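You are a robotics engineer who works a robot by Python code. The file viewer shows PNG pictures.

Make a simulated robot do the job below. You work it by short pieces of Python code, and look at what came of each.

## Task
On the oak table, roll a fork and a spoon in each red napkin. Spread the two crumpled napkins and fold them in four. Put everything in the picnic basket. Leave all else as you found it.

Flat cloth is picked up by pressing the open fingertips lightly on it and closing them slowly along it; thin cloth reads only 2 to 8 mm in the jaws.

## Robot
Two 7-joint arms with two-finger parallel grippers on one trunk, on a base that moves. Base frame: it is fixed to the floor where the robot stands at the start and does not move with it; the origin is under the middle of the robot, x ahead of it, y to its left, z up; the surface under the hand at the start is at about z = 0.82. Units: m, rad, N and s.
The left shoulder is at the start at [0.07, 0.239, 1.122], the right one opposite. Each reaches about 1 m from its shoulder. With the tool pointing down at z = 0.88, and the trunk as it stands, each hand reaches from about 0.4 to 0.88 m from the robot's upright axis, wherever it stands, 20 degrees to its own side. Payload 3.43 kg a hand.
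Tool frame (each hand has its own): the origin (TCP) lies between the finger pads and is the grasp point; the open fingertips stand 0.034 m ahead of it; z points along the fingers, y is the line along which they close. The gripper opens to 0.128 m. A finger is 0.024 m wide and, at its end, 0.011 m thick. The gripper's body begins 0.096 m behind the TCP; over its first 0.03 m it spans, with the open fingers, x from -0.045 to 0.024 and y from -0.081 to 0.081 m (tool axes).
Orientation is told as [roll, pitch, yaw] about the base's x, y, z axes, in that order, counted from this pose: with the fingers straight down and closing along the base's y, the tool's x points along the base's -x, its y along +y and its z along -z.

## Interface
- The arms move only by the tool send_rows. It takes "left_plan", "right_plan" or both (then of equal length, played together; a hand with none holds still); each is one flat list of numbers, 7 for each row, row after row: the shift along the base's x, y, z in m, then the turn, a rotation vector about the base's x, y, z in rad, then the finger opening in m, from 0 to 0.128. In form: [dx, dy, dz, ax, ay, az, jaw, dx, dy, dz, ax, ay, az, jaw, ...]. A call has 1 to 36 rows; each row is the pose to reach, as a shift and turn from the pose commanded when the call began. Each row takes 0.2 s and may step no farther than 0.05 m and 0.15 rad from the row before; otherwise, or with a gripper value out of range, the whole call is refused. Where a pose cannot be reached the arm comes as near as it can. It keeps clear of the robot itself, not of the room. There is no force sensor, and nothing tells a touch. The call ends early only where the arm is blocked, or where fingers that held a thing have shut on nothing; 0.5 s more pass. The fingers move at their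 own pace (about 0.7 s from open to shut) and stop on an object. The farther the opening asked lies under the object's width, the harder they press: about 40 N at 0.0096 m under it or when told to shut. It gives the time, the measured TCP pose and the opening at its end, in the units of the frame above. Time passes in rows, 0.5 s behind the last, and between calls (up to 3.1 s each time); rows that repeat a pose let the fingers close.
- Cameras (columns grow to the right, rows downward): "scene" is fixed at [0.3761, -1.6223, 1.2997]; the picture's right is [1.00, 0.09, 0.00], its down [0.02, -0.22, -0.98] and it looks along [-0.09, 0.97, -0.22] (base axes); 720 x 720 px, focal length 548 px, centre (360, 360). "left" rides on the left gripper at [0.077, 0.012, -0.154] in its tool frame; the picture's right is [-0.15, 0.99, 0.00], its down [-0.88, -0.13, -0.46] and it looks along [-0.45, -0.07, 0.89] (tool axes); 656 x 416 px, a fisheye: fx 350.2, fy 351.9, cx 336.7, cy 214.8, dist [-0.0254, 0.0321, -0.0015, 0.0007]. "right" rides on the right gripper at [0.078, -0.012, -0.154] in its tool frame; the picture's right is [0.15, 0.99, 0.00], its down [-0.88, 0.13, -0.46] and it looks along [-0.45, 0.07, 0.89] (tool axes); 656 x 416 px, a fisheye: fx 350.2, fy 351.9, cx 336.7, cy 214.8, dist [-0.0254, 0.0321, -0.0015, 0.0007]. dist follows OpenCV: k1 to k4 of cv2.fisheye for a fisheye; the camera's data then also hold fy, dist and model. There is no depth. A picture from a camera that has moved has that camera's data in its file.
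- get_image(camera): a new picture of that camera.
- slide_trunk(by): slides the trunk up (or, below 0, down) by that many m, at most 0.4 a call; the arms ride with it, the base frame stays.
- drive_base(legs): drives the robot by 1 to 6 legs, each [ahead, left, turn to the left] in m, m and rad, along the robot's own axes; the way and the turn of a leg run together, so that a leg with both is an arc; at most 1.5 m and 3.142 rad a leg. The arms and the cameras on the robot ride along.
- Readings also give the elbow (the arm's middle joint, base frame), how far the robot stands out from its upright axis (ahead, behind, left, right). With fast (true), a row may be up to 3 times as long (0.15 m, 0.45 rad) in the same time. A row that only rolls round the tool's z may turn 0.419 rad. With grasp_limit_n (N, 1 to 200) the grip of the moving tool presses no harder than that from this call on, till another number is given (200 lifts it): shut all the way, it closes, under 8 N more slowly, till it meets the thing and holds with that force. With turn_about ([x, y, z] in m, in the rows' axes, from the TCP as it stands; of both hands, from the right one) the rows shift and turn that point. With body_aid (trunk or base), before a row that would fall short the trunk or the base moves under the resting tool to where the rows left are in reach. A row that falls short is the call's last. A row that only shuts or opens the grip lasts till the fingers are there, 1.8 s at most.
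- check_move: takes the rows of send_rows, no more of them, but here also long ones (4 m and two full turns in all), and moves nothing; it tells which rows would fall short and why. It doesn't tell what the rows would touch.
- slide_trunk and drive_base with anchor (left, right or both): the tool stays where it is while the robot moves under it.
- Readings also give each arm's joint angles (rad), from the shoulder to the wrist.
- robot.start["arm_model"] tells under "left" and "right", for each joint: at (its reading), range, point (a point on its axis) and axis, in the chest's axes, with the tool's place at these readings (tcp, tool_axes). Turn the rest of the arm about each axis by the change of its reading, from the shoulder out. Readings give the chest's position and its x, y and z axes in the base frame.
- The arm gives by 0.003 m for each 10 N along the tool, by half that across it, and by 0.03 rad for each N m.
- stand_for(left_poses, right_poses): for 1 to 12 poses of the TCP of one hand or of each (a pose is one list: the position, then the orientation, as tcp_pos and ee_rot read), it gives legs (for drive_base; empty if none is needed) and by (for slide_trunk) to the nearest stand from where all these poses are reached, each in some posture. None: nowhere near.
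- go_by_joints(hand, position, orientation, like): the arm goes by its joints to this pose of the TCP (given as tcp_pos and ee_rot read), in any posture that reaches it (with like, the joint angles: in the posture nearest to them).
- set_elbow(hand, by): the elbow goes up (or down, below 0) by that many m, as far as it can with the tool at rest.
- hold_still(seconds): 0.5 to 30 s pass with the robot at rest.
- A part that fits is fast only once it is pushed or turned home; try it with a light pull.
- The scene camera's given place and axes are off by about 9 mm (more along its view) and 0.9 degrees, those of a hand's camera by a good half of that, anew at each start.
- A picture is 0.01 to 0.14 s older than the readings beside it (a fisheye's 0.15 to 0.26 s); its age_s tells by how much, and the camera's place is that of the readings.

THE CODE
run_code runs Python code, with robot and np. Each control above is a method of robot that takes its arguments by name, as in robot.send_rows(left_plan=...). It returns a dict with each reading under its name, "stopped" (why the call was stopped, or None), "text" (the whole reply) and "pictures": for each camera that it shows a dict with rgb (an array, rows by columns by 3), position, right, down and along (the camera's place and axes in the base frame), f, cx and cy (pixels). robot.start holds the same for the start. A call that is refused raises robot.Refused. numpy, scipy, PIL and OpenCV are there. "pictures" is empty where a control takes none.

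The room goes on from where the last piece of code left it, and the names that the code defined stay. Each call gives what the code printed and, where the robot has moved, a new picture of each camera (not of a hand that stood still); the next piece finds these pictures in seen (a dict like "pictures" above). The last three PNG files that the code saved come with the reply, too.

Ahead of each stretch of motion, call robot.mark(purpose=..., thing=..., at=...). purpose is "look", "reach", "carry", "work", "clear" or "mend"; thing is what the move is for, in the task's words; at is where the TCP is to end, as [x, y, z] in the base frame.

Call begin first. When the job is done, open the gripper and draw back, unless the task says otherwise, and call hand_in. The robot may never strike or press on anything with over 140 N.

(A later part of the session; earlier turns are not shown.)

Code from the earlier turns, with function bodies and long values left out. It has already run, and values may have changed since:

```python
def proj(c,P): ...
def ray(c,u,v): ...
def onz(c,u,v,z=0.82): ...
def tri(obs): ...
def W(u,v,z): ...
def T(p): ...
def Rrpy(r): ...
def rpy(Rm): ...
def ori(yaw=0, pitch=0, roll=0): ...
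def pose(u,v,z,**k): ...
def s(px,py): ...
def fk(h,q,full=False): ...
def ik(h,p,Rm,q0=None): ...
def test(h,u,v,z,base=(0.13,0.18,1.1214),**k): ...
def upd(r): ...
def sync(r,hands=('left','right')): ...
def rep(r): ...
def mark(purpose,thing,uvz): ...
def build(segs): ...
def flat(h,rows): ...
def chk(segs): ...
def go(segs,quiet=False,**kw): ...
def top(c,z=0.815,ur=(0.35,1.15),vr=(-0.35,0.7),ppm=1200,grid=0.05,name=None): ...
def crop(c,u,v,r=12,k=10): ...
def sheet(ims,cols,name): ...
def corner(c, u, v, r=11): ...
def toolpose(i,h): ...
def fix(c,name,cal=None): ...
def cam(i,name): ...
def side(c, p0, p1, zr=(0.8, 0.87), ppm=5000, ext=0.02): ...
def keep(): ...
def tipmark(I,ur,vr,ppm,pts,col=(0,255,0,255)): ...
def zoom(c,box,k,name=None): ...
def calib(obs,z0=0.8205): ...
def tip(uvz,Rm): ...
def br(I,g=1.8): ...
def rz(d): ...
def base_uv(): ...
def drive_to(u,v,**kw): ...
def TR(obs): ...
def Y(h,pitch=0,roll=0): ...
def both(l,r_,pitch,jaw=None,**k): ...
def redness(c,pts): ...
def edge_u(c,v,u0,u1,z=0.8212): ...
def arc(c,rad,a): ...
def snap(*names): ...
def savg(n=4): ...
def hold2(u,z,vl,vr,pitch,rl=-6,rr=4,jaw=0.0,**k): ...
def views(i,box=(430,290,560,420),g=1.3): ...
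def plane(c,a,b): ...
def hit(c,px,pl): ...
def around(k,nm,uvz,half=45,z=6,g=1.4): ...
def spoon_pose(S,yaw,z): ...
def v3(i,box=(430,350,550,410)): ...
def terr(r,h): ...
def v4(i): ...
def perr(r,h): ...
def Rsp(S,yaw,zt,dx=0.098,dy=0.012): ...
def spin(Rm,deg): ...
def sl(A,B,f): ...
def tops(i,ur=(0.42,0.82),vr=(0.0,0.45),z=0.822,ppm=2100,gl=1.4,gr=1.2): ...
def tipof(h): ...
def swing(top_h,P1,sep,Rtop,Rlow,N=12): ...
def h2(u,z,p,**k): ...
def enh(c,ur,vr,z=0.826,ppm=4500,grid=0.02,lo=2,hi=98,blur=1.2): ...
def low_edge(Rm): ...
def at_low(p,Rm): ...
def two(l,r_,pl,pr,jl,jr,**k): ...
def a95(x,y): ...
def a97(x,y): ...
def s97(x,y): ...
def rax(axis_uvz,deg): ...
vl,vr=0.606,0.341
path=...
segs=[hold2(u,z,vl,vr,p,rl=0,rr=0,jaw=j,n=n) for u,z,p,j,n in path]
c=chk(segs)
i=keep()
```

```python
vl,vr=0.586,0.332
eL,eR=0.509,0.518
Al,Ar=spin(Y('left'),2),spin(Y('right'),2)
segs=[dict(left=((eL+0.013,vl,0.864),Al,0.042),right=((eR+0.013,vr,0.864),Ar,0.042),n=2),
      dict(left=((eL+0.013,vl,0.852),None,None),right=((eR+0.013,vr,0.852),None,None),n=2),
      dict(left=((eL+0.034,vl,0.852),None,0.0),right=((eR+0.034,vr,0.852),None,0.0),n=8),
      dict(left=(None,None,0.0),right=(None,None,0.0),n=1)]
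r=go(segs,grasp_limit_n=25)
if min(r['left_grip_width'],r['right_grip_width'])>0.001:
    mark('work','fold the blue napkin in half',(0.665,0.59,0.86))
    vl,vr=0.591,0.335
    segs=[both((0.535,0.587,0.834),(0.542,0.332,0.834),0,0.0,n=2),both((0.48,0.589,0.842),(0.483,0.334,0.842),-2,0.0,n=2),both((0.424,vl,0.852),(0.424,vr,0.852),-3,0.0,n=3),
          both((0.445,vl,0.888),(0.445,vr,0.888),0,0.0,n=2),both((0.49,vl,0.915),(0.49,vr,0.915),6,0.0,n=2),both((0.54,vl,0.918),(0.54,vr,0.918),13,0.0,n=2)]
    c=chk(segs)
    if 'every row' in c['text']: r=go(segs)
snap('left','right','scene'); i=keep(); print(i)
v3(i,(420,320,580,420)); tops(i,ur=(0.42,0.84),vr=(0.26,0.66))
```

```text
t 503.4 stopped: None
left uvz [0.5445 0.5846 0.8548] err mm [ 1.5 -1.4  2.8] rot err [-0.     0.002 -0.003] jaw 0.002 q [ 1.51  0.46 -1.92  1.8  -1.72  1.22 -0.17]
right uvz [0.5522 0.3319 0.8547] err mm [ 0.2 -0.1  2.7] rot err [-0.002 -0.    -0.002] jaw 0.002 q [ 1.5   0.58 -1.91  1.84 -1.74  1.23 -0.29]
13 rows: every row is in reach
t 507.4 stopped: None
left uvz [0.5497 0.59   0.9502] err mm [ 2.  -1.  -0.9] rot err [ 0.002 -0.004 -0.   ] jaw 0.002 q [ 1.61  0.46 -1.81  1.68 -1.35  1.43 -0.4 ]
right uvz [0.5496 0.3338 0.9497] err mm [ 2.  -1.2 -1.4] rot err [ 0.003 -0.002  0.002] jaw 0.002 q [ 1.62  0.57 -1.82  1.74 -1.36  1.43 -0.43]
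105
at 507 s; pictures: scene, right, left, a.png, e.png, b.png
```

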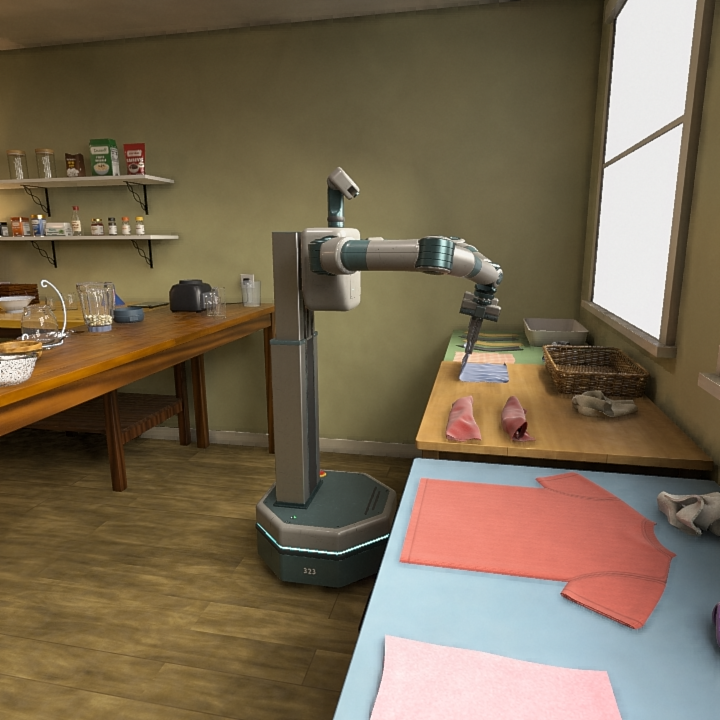

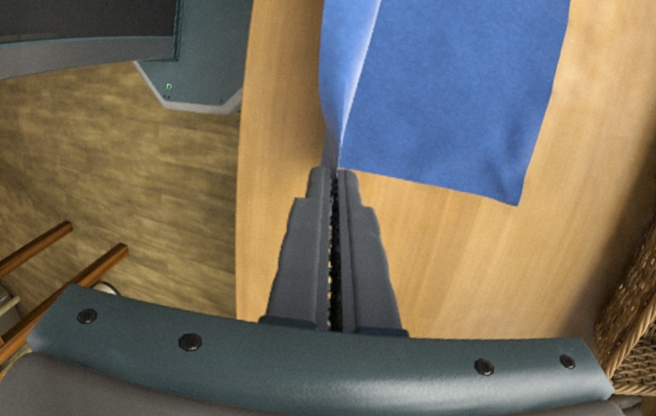

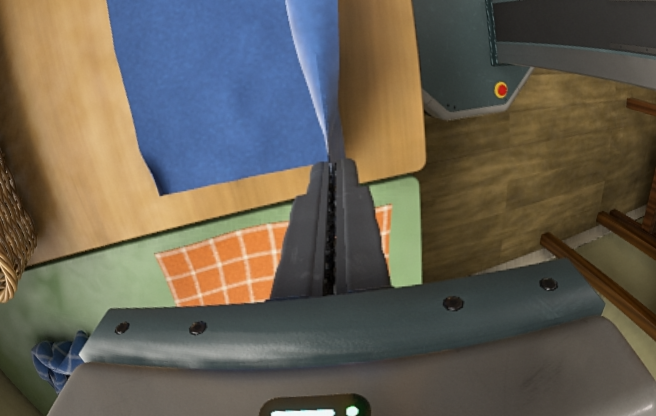

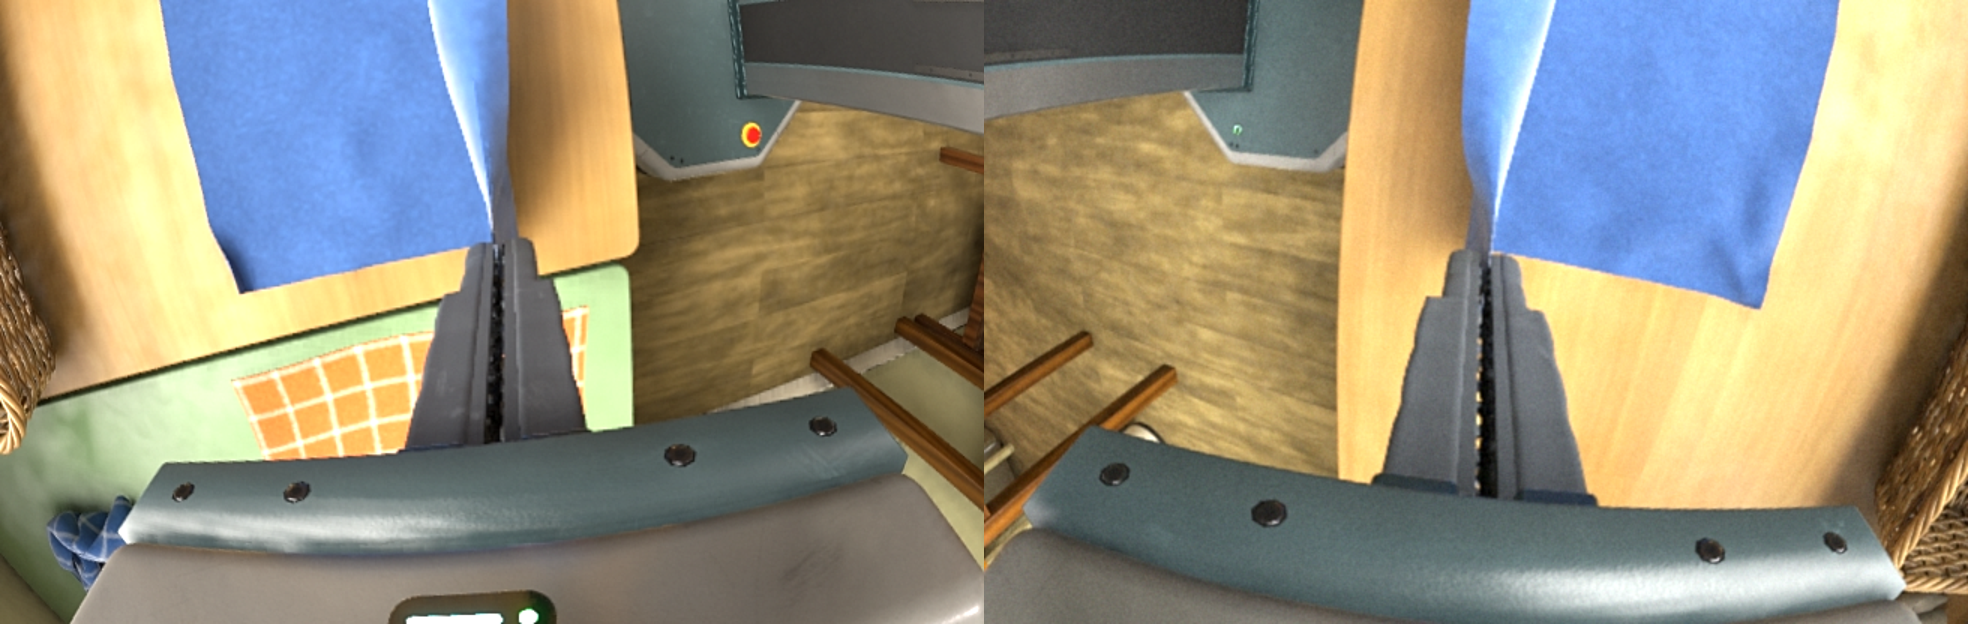

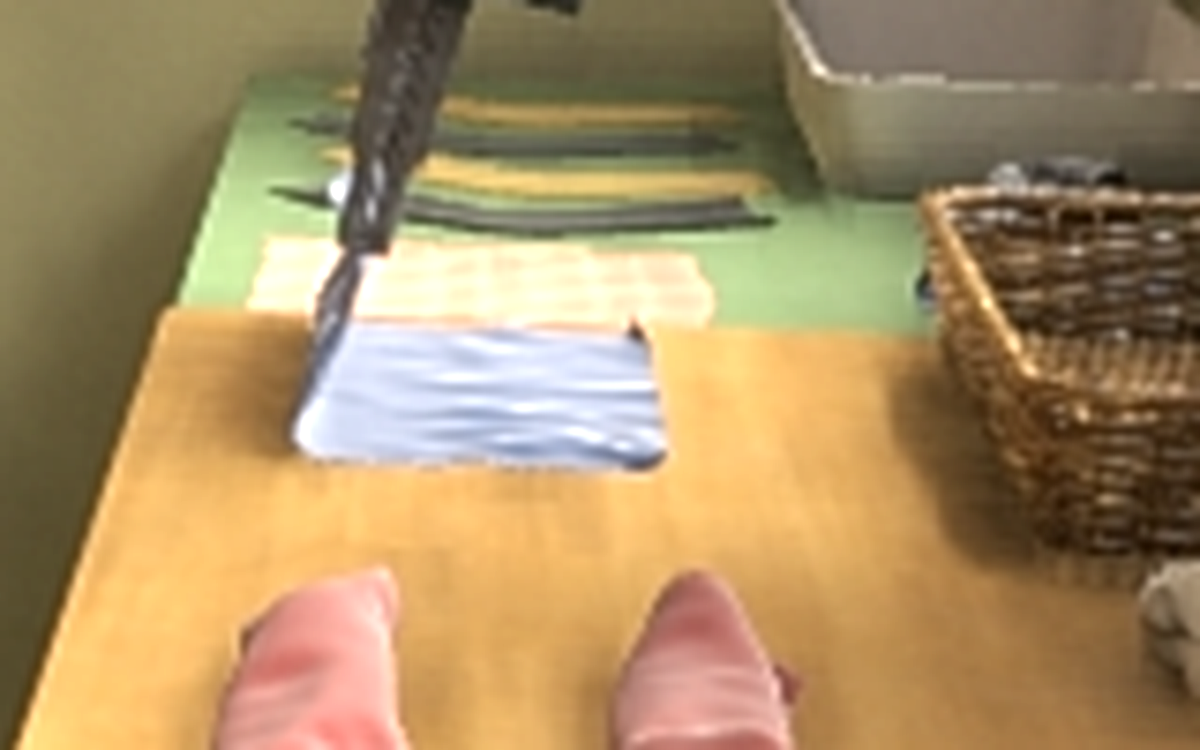

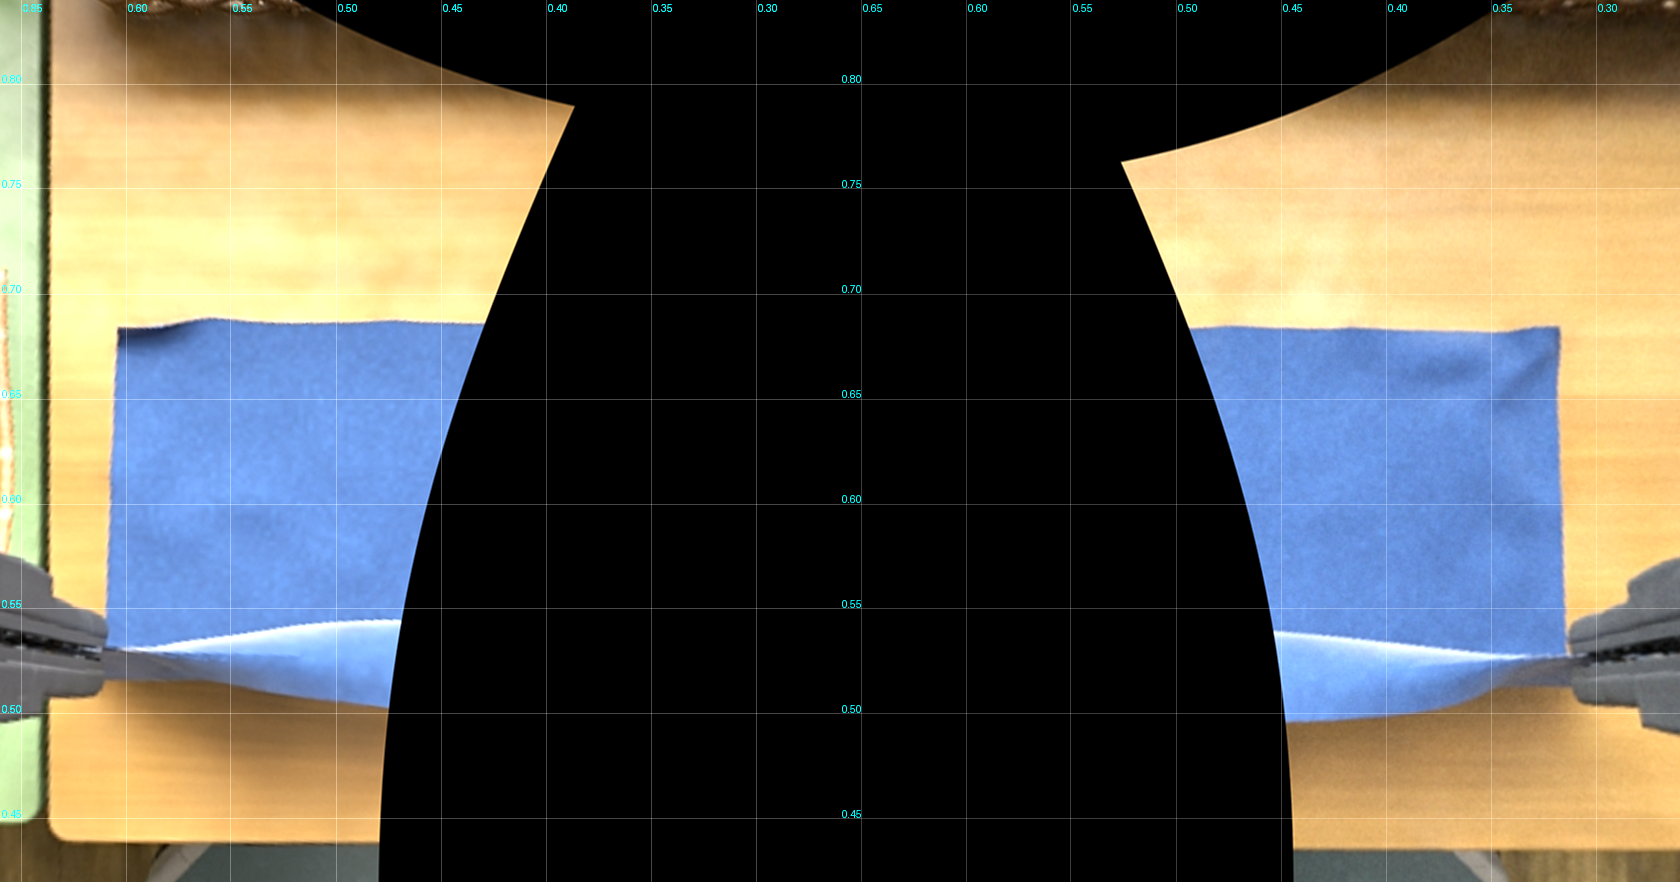

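```python
vl,vr=0.589,0.333
path=[(0.582,0.900,22,0.0,2),(0.613,0.868,31,0.0,2),(0.631,0.843,37,0.0,2),(0.635,0.837,38,0.0,1),
      (0.637,0.837,37,0.014,2),(0.657,0.834,27,0.014,2),(0.678,0.831,15,0.014,2),(0.702,0.830,4,0.014,2),(0.715,0.85,0,0.02,2),(0.70,0.90,0,0.03,2)]
segs=[both((u,vl,z),(u,vr,z),p,j,n=n) for u,z,p,j,n in path]
c=chk(segs)
if 'every row' in c['text']:
    r=go(segs[:4],quiet=True); mark('clear','blue napkin',(0.70,vl,0.934)); r=go(segs[4:])
snap('left','right','scene'); i=keep(); print(i)
v3(i,(420,320,580,420)); tops(i,ur=(0.42,0.84),vr=(0.26,0.66),z=0.824)
```

```text
19 rows: left hand would fall short: row 6, 7, 8, 9, 10 (row 6: the arm is stretched; short by 0.007 m and 0.017 rad; another posture of the arm reaches the last pose; with body_aid the robot looks for a place from which the rows are in reach)
right hand would fall short: row 7, 8, 9 (row 7: the arm is stretched; short by 0.005 m and 0.017 rad; another posture of the arm reaches the last pose; with body_aid the robot looks for a place from which the rows are in reach)
106
at 507 s; pictures: scene, a.png, e.png, b.png
```

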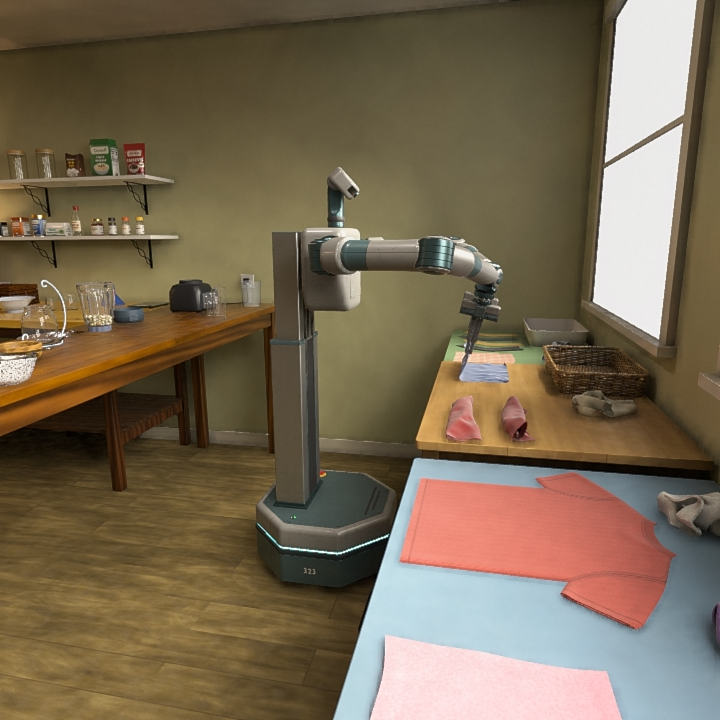

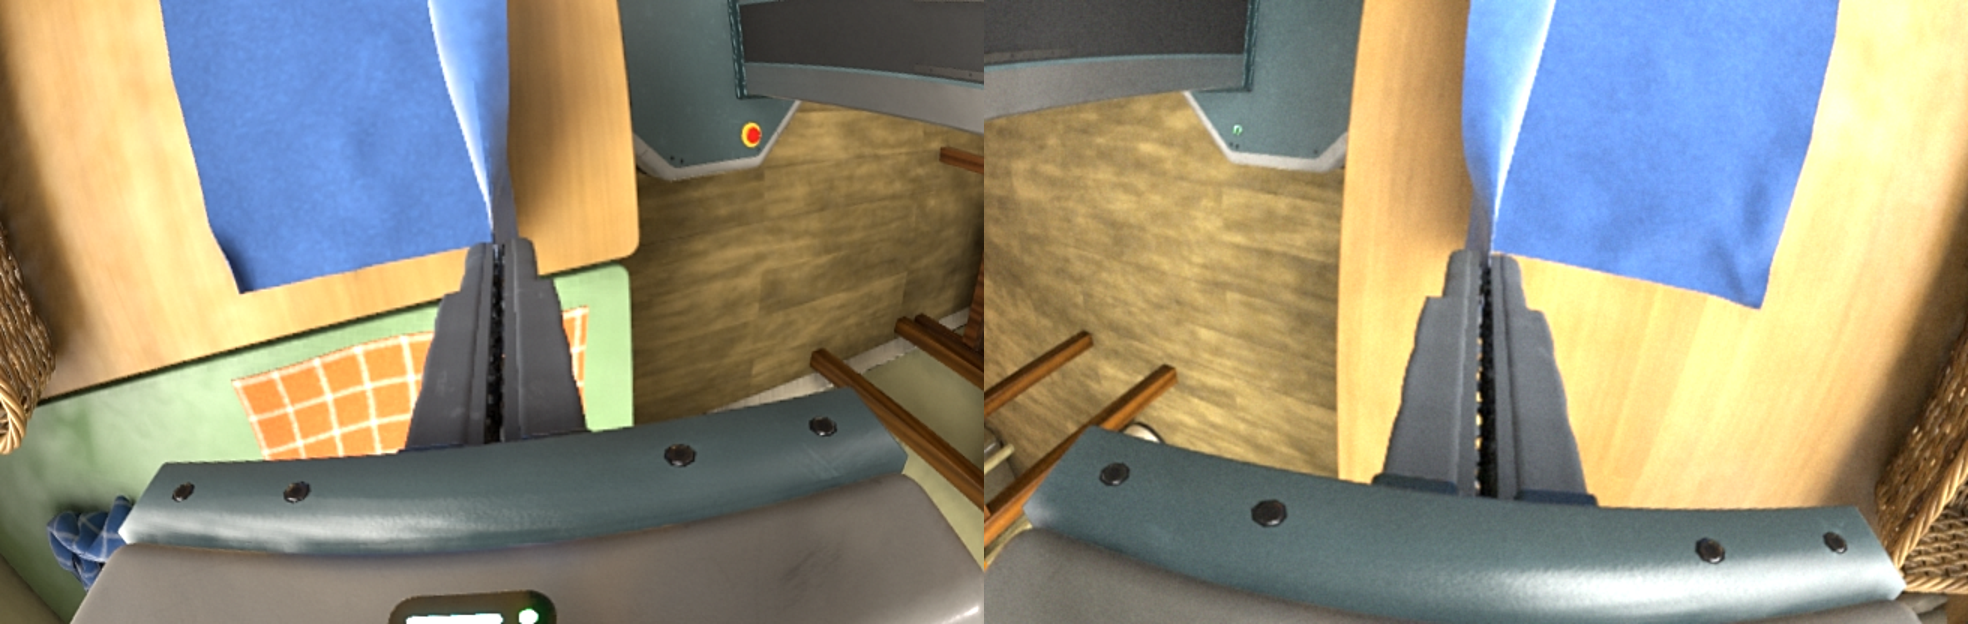

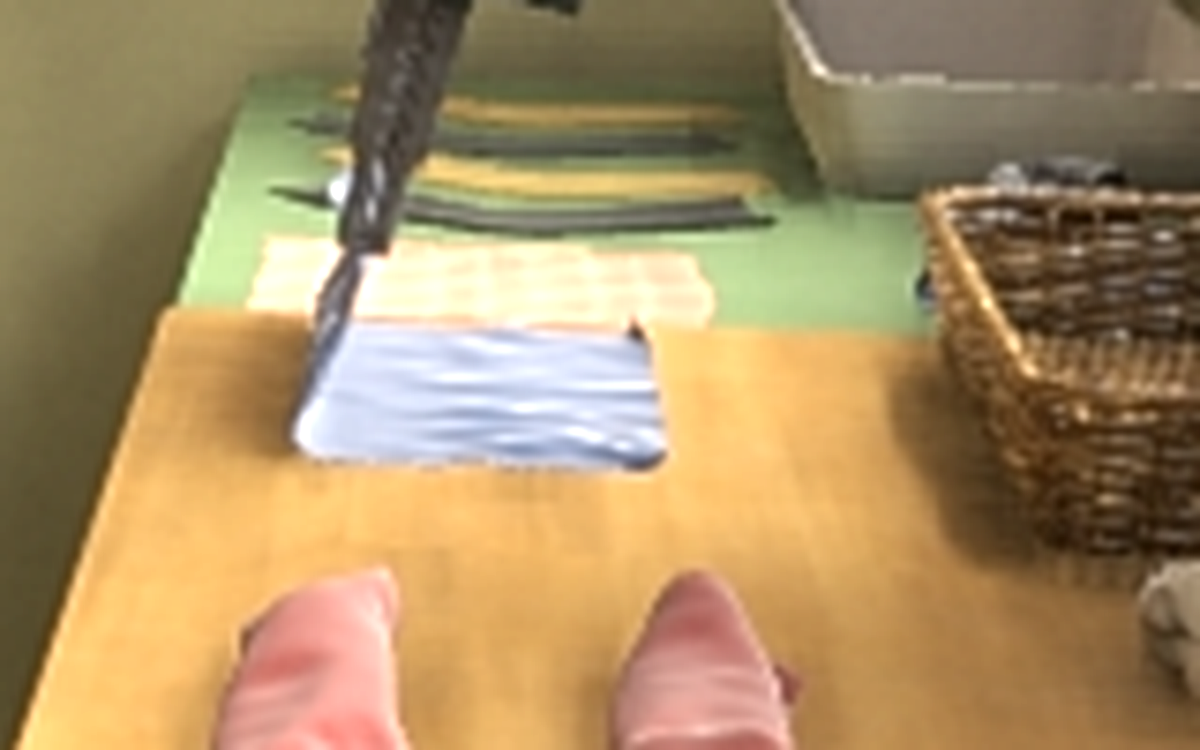

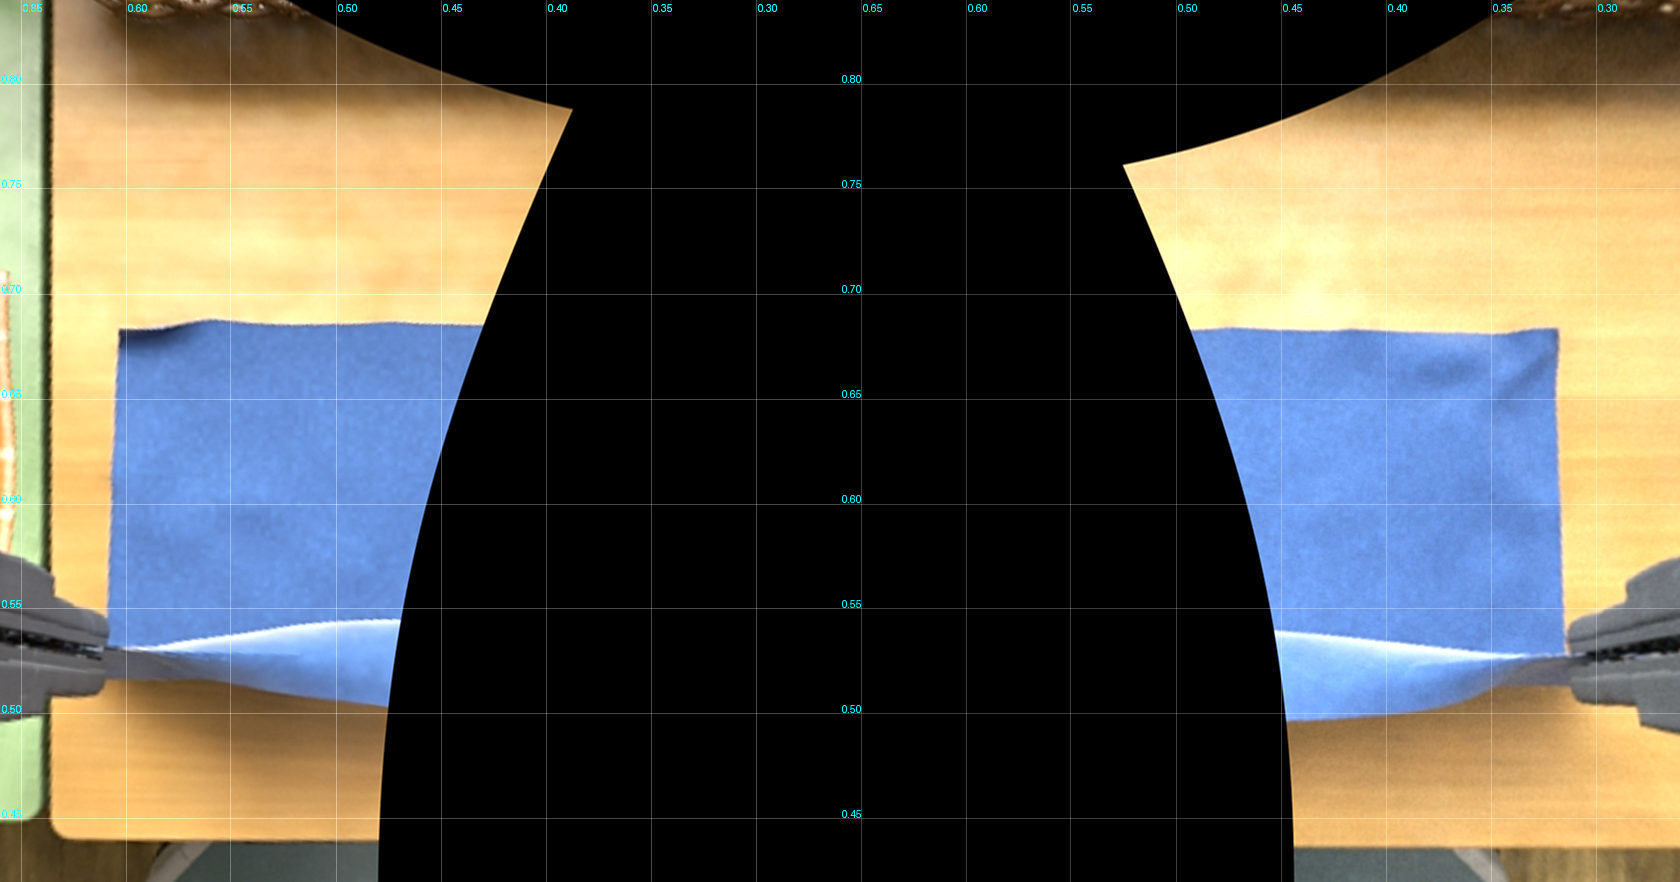

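```python
path=[(0.582,0.900,20,0.0,2),(0.613,0.868,27,0.0,2),(0.631,0.842,30,0.0,2),(0.635,0.835,30,0.0,1),
      (0.637,0.835,29,0.014,2),(0.657,0.833,22,0.014,2),(0.678,0.831,13,0.014,2),(0.702,0.830,4,0.014,2),(0.715,0.85,0,0.02,2),(0.70,0.90,0,0.03,2)]
segs=[both((u,vl,z),(u,vr,z),p,j,n=n) for u,z,p,j,n in path]
c=chk(segs)
if 'every row' in c['text']:
    r=go(segs[:4],quiet=True); mark('clear','blue napkin',(0.70,vl,0.934)); r=go(segs[4:])
    snap('left','right','scene'); i=keep(); print(i)
    v3(i,(420,320,580,420)); tops(i,ur=(0.42,0.84),vr=(0.26,0.66),z=0.824)
```

```text
19 rows: every row is in reach
t 513.9 stopped: None
left uvz [0.7007 0.588  0.9336] err mm [ 0.7 -1.  -0.4] rot err [-0.002  0.002 -0.   ] jaw 0.03 q [ 1.61  0.31 -1.86  1.25 -1.45  1.31 -0.66]
right uvz [0.7008 0.3319 0.934 ] err mm [ 0.8 -1.1  0. ] rot err [0.005 0.    0.   ] jaw 0.0294 q [ 1.61  0.43 -1.85  1.32 -1.48  1.32 -0.68]
107
at 514 s; pictures: scene, right, left, a.png, e.png, b.png
```

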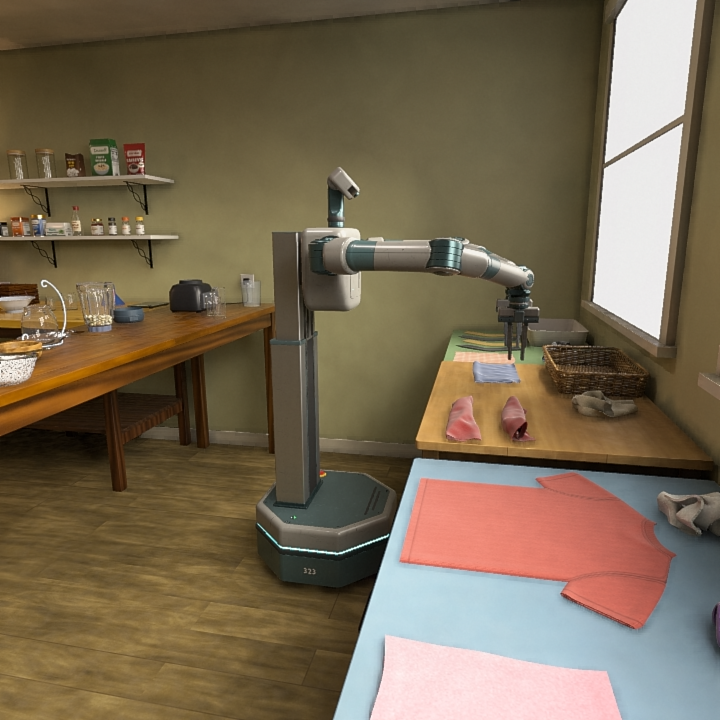

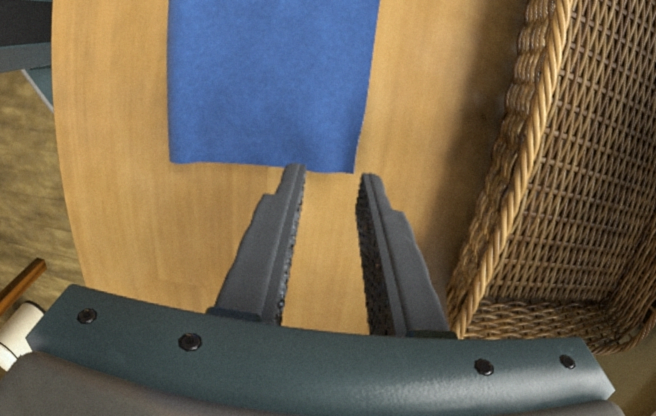

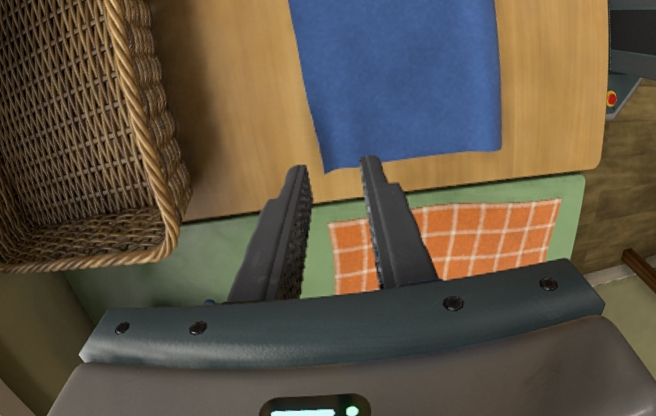

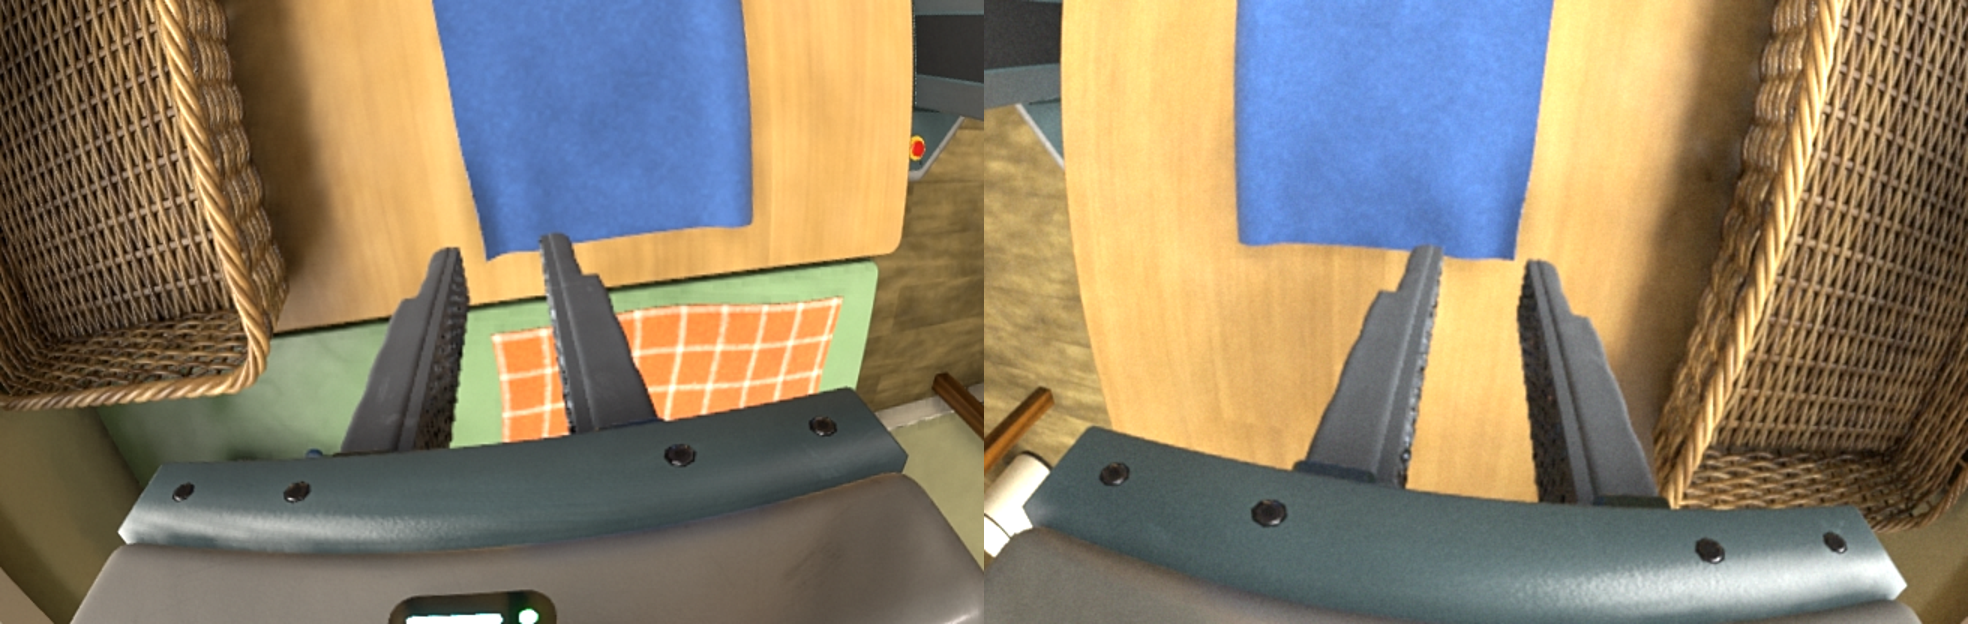

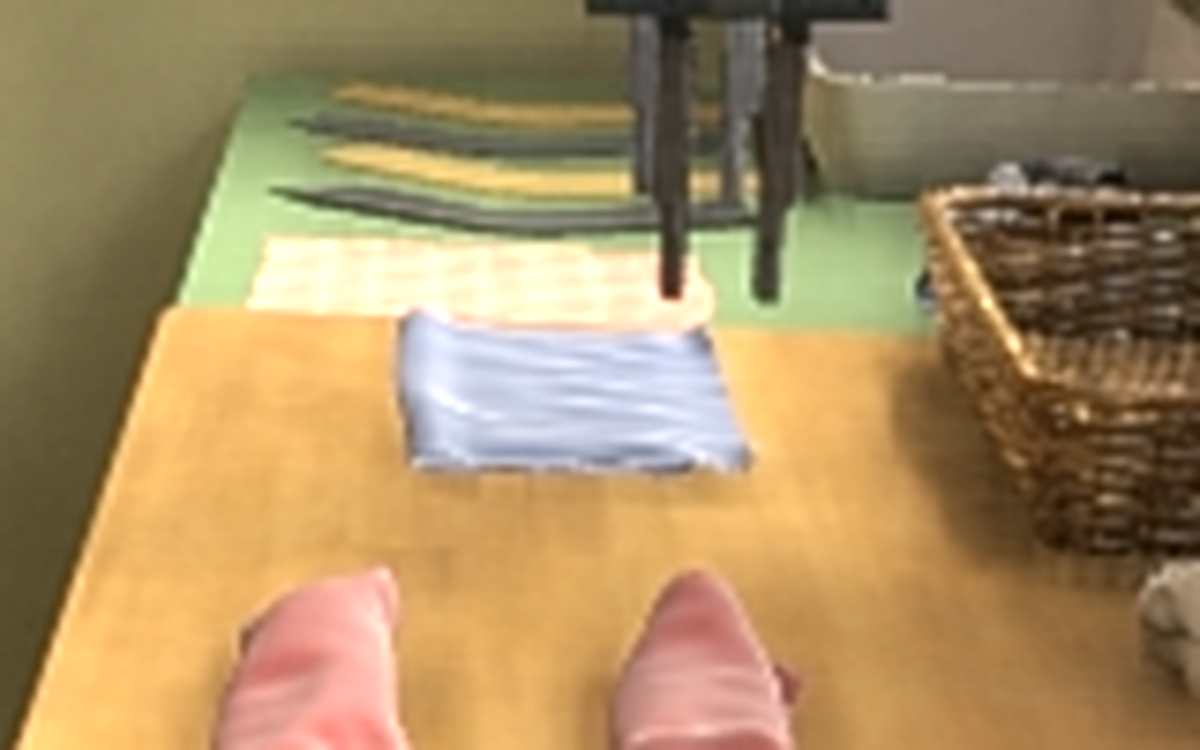

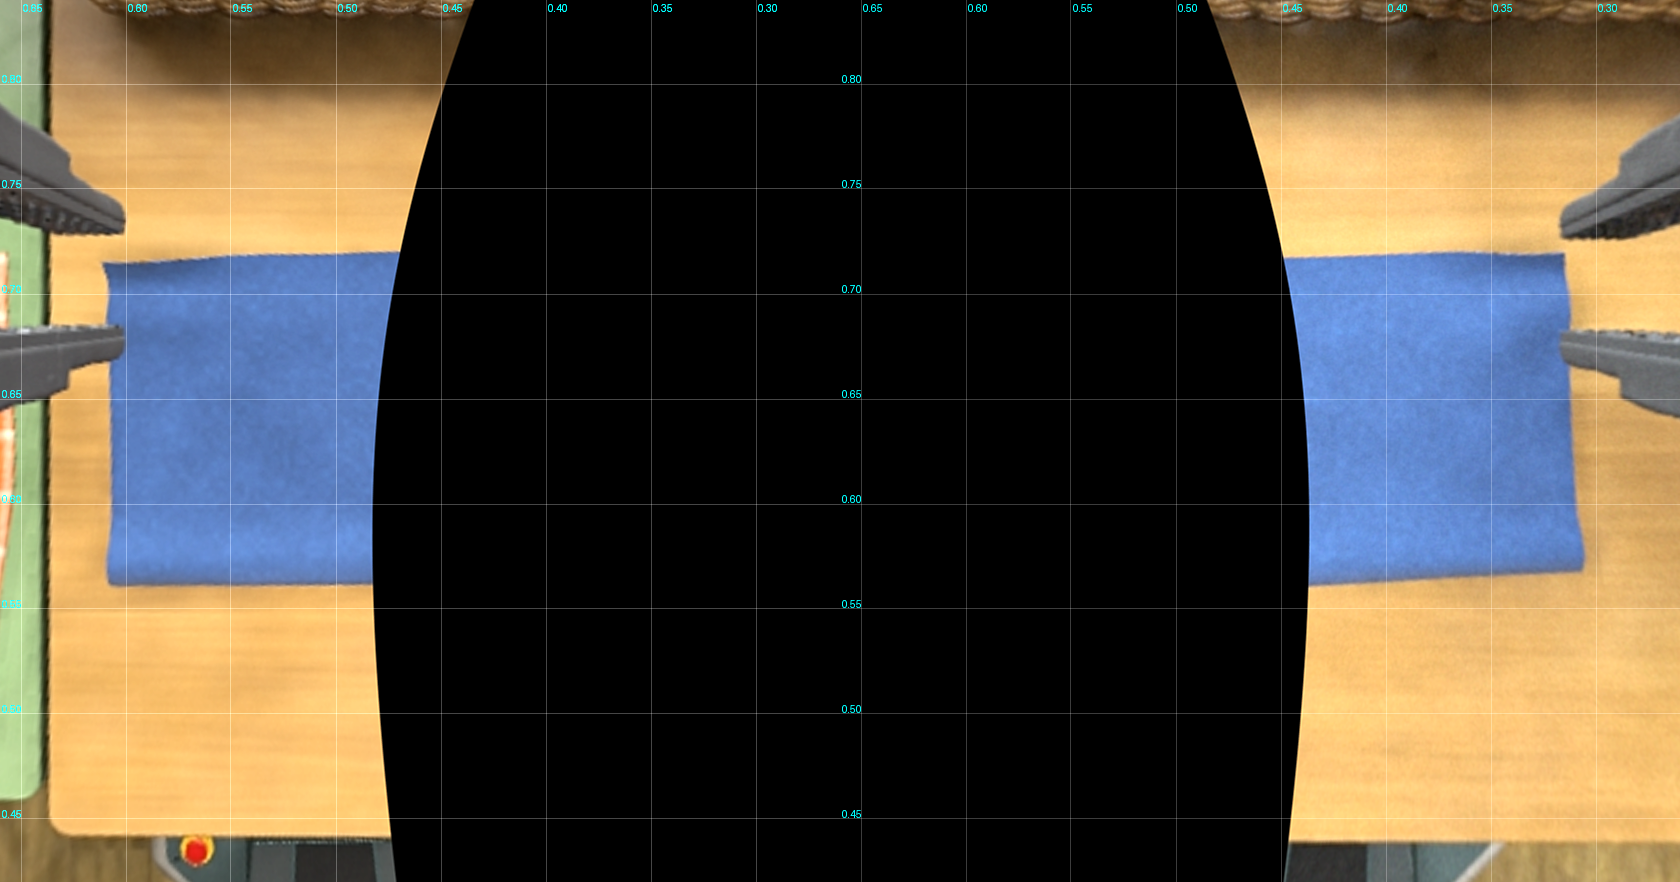

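```python
Sc=cam(107,'scene')
I=br(zoom(Sc,(465,355,530,392),18),1.25)
from PIL import ImageDraw
d=ImageDraw.Draw(I)
for u in np.arange(0.55,0.74,0.01):
    p=proj(Sc,W(u,0.313,0.821)); p=np.ravel(p); x,y=(p[0]+0.5-465)*18,(p[1]+0.5-355)*18
    d.line([x,y+20,x,y+45],fill=(0,0,0)); d.text((x-10,y+48),'%.2f'%u,fill=(0,0,0))
I.save('/tmp/e.png')
for v in (0.577,0.589,0.60): print('L',v,edge_u(cam(107,'left'),v,0.70,0.728,z=0.825))
for v in (0.321,0.333,0.345): print('R',v,edge_u(cam(107,'right'),v,0.70,0.73,z=0.825))
```

```text
L 0.577 0.7153
L 0.589 0.7146
L 0.6 0.7142
R 0.321 0.7187
R 0.333 0.7182
R 0.345 0.7185
at 514 s; pictures: e.png
```

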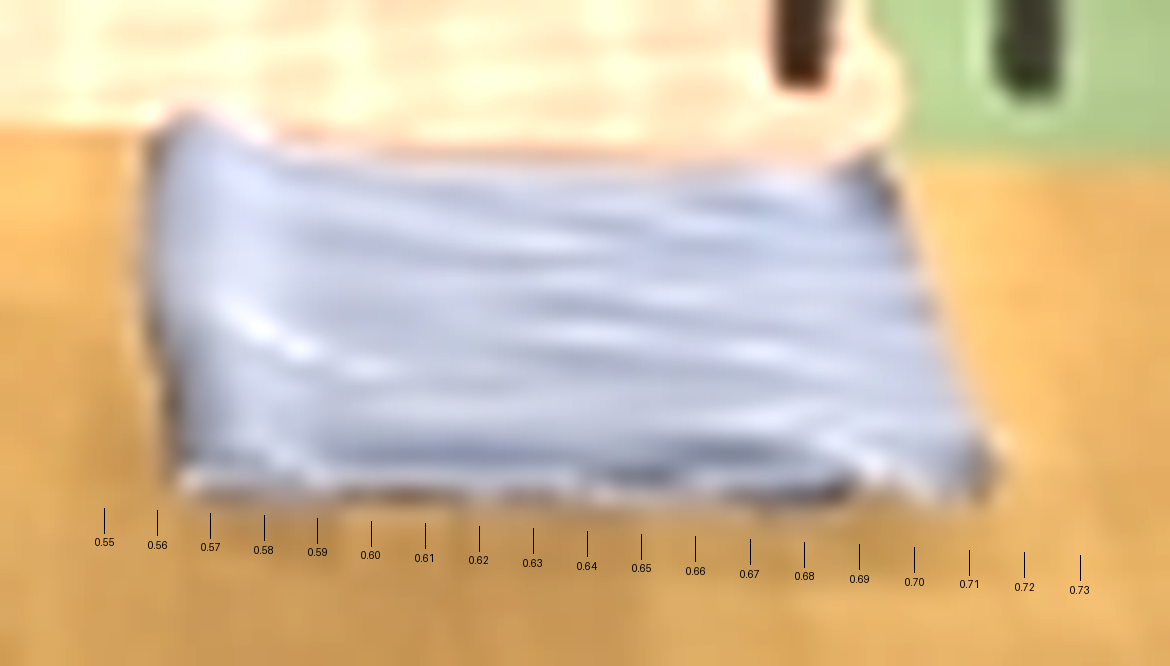

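```python
eL,eR=0.7146,0.7183
mark('mend','top layer of the blue napkin, laid 3 cm too far',(0.66,vl,0.866))
segs=[dict(left=((eL-0.009,vl,0.866),Y('left'),0.040),right=((eR-0.010,vr,0.866),Y('right'),0.040),n=2),
      dict(left=((eL-0.009,vl,0.852),None,None),right=((eR-0.010,vr,0.852),None,None),n=2),
      dict(left=((eL-0.029,vl,0.852),None,0.0),right=((eR-0.030,vr,0.852),None,0.0),n=8),
      dict(left=(None,None,0.0),right=(None,None,0.0),n=1)]
r=go(segs,grasp_limit_n=25)
if min(r['left_grip_width'],r['right_grip_width'])>0.001:
    segs=[both((0.675,vl,0.845),(0.677,vr,0.845),0,0.0,n=1),both((0.63,vl,0.895),(0.63,vr,0.895),0,0.0,n=2),both((0.575,vl,0.922),(0.575,vr,0.922),0,0.0,n=2),both((0.525,vl,0.922),(0.525,vr,0.922),3,0.0,n=2)]
    r=go(segs)
snap('left','right','scene'); i=keep(); print(i)
v3(i,(420,320,580,420)); tops(i,ur=(0.42,0.84),vr=(0.26,0.66),z=0.822)
```

```text
t 517.1 stopped: None
left uvz [0.6879 0.586  0.8581] err mm [ 2.3 -3.   6.1] rot err [-0.002 -0.002 -0.001] jaw 0.004 q [ 1.5   0.3  -1.89  1.24 -1.52  1.22 -0.64]
right uvz [0.69   0.3329 0.8555] err mm [ 1.7 -0.1  3.5] rot err [ 0.    -0.009  0.002] jaw 0.0017 q [ 1.51  0.41 -1.9   1.31 -1.54  1.2  -0.65]
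t 520.1 stopped: None
left uvz [0.5284 0.5878 0.9553] err mm [ 1.6 -1.2 -0.7] rot err [-0.003 -0.001  0.002] jaw 0.0017 q [ 1.7   0.49 -1.89  1.9  -1.5   1.29 -0.21]
right uvz [0.5276 0.3318 0.9553] err mm [ 0.8 -1.2 -0.7] rot err [-0.     0.004  0.   ] jaw 0.0017 q [ 1.7   0.62 -1.89  1.96 -1.52  1.31 -0.24]
108
at 520 s; pictures: scene, right, left, a.png, e.png, b.png
```

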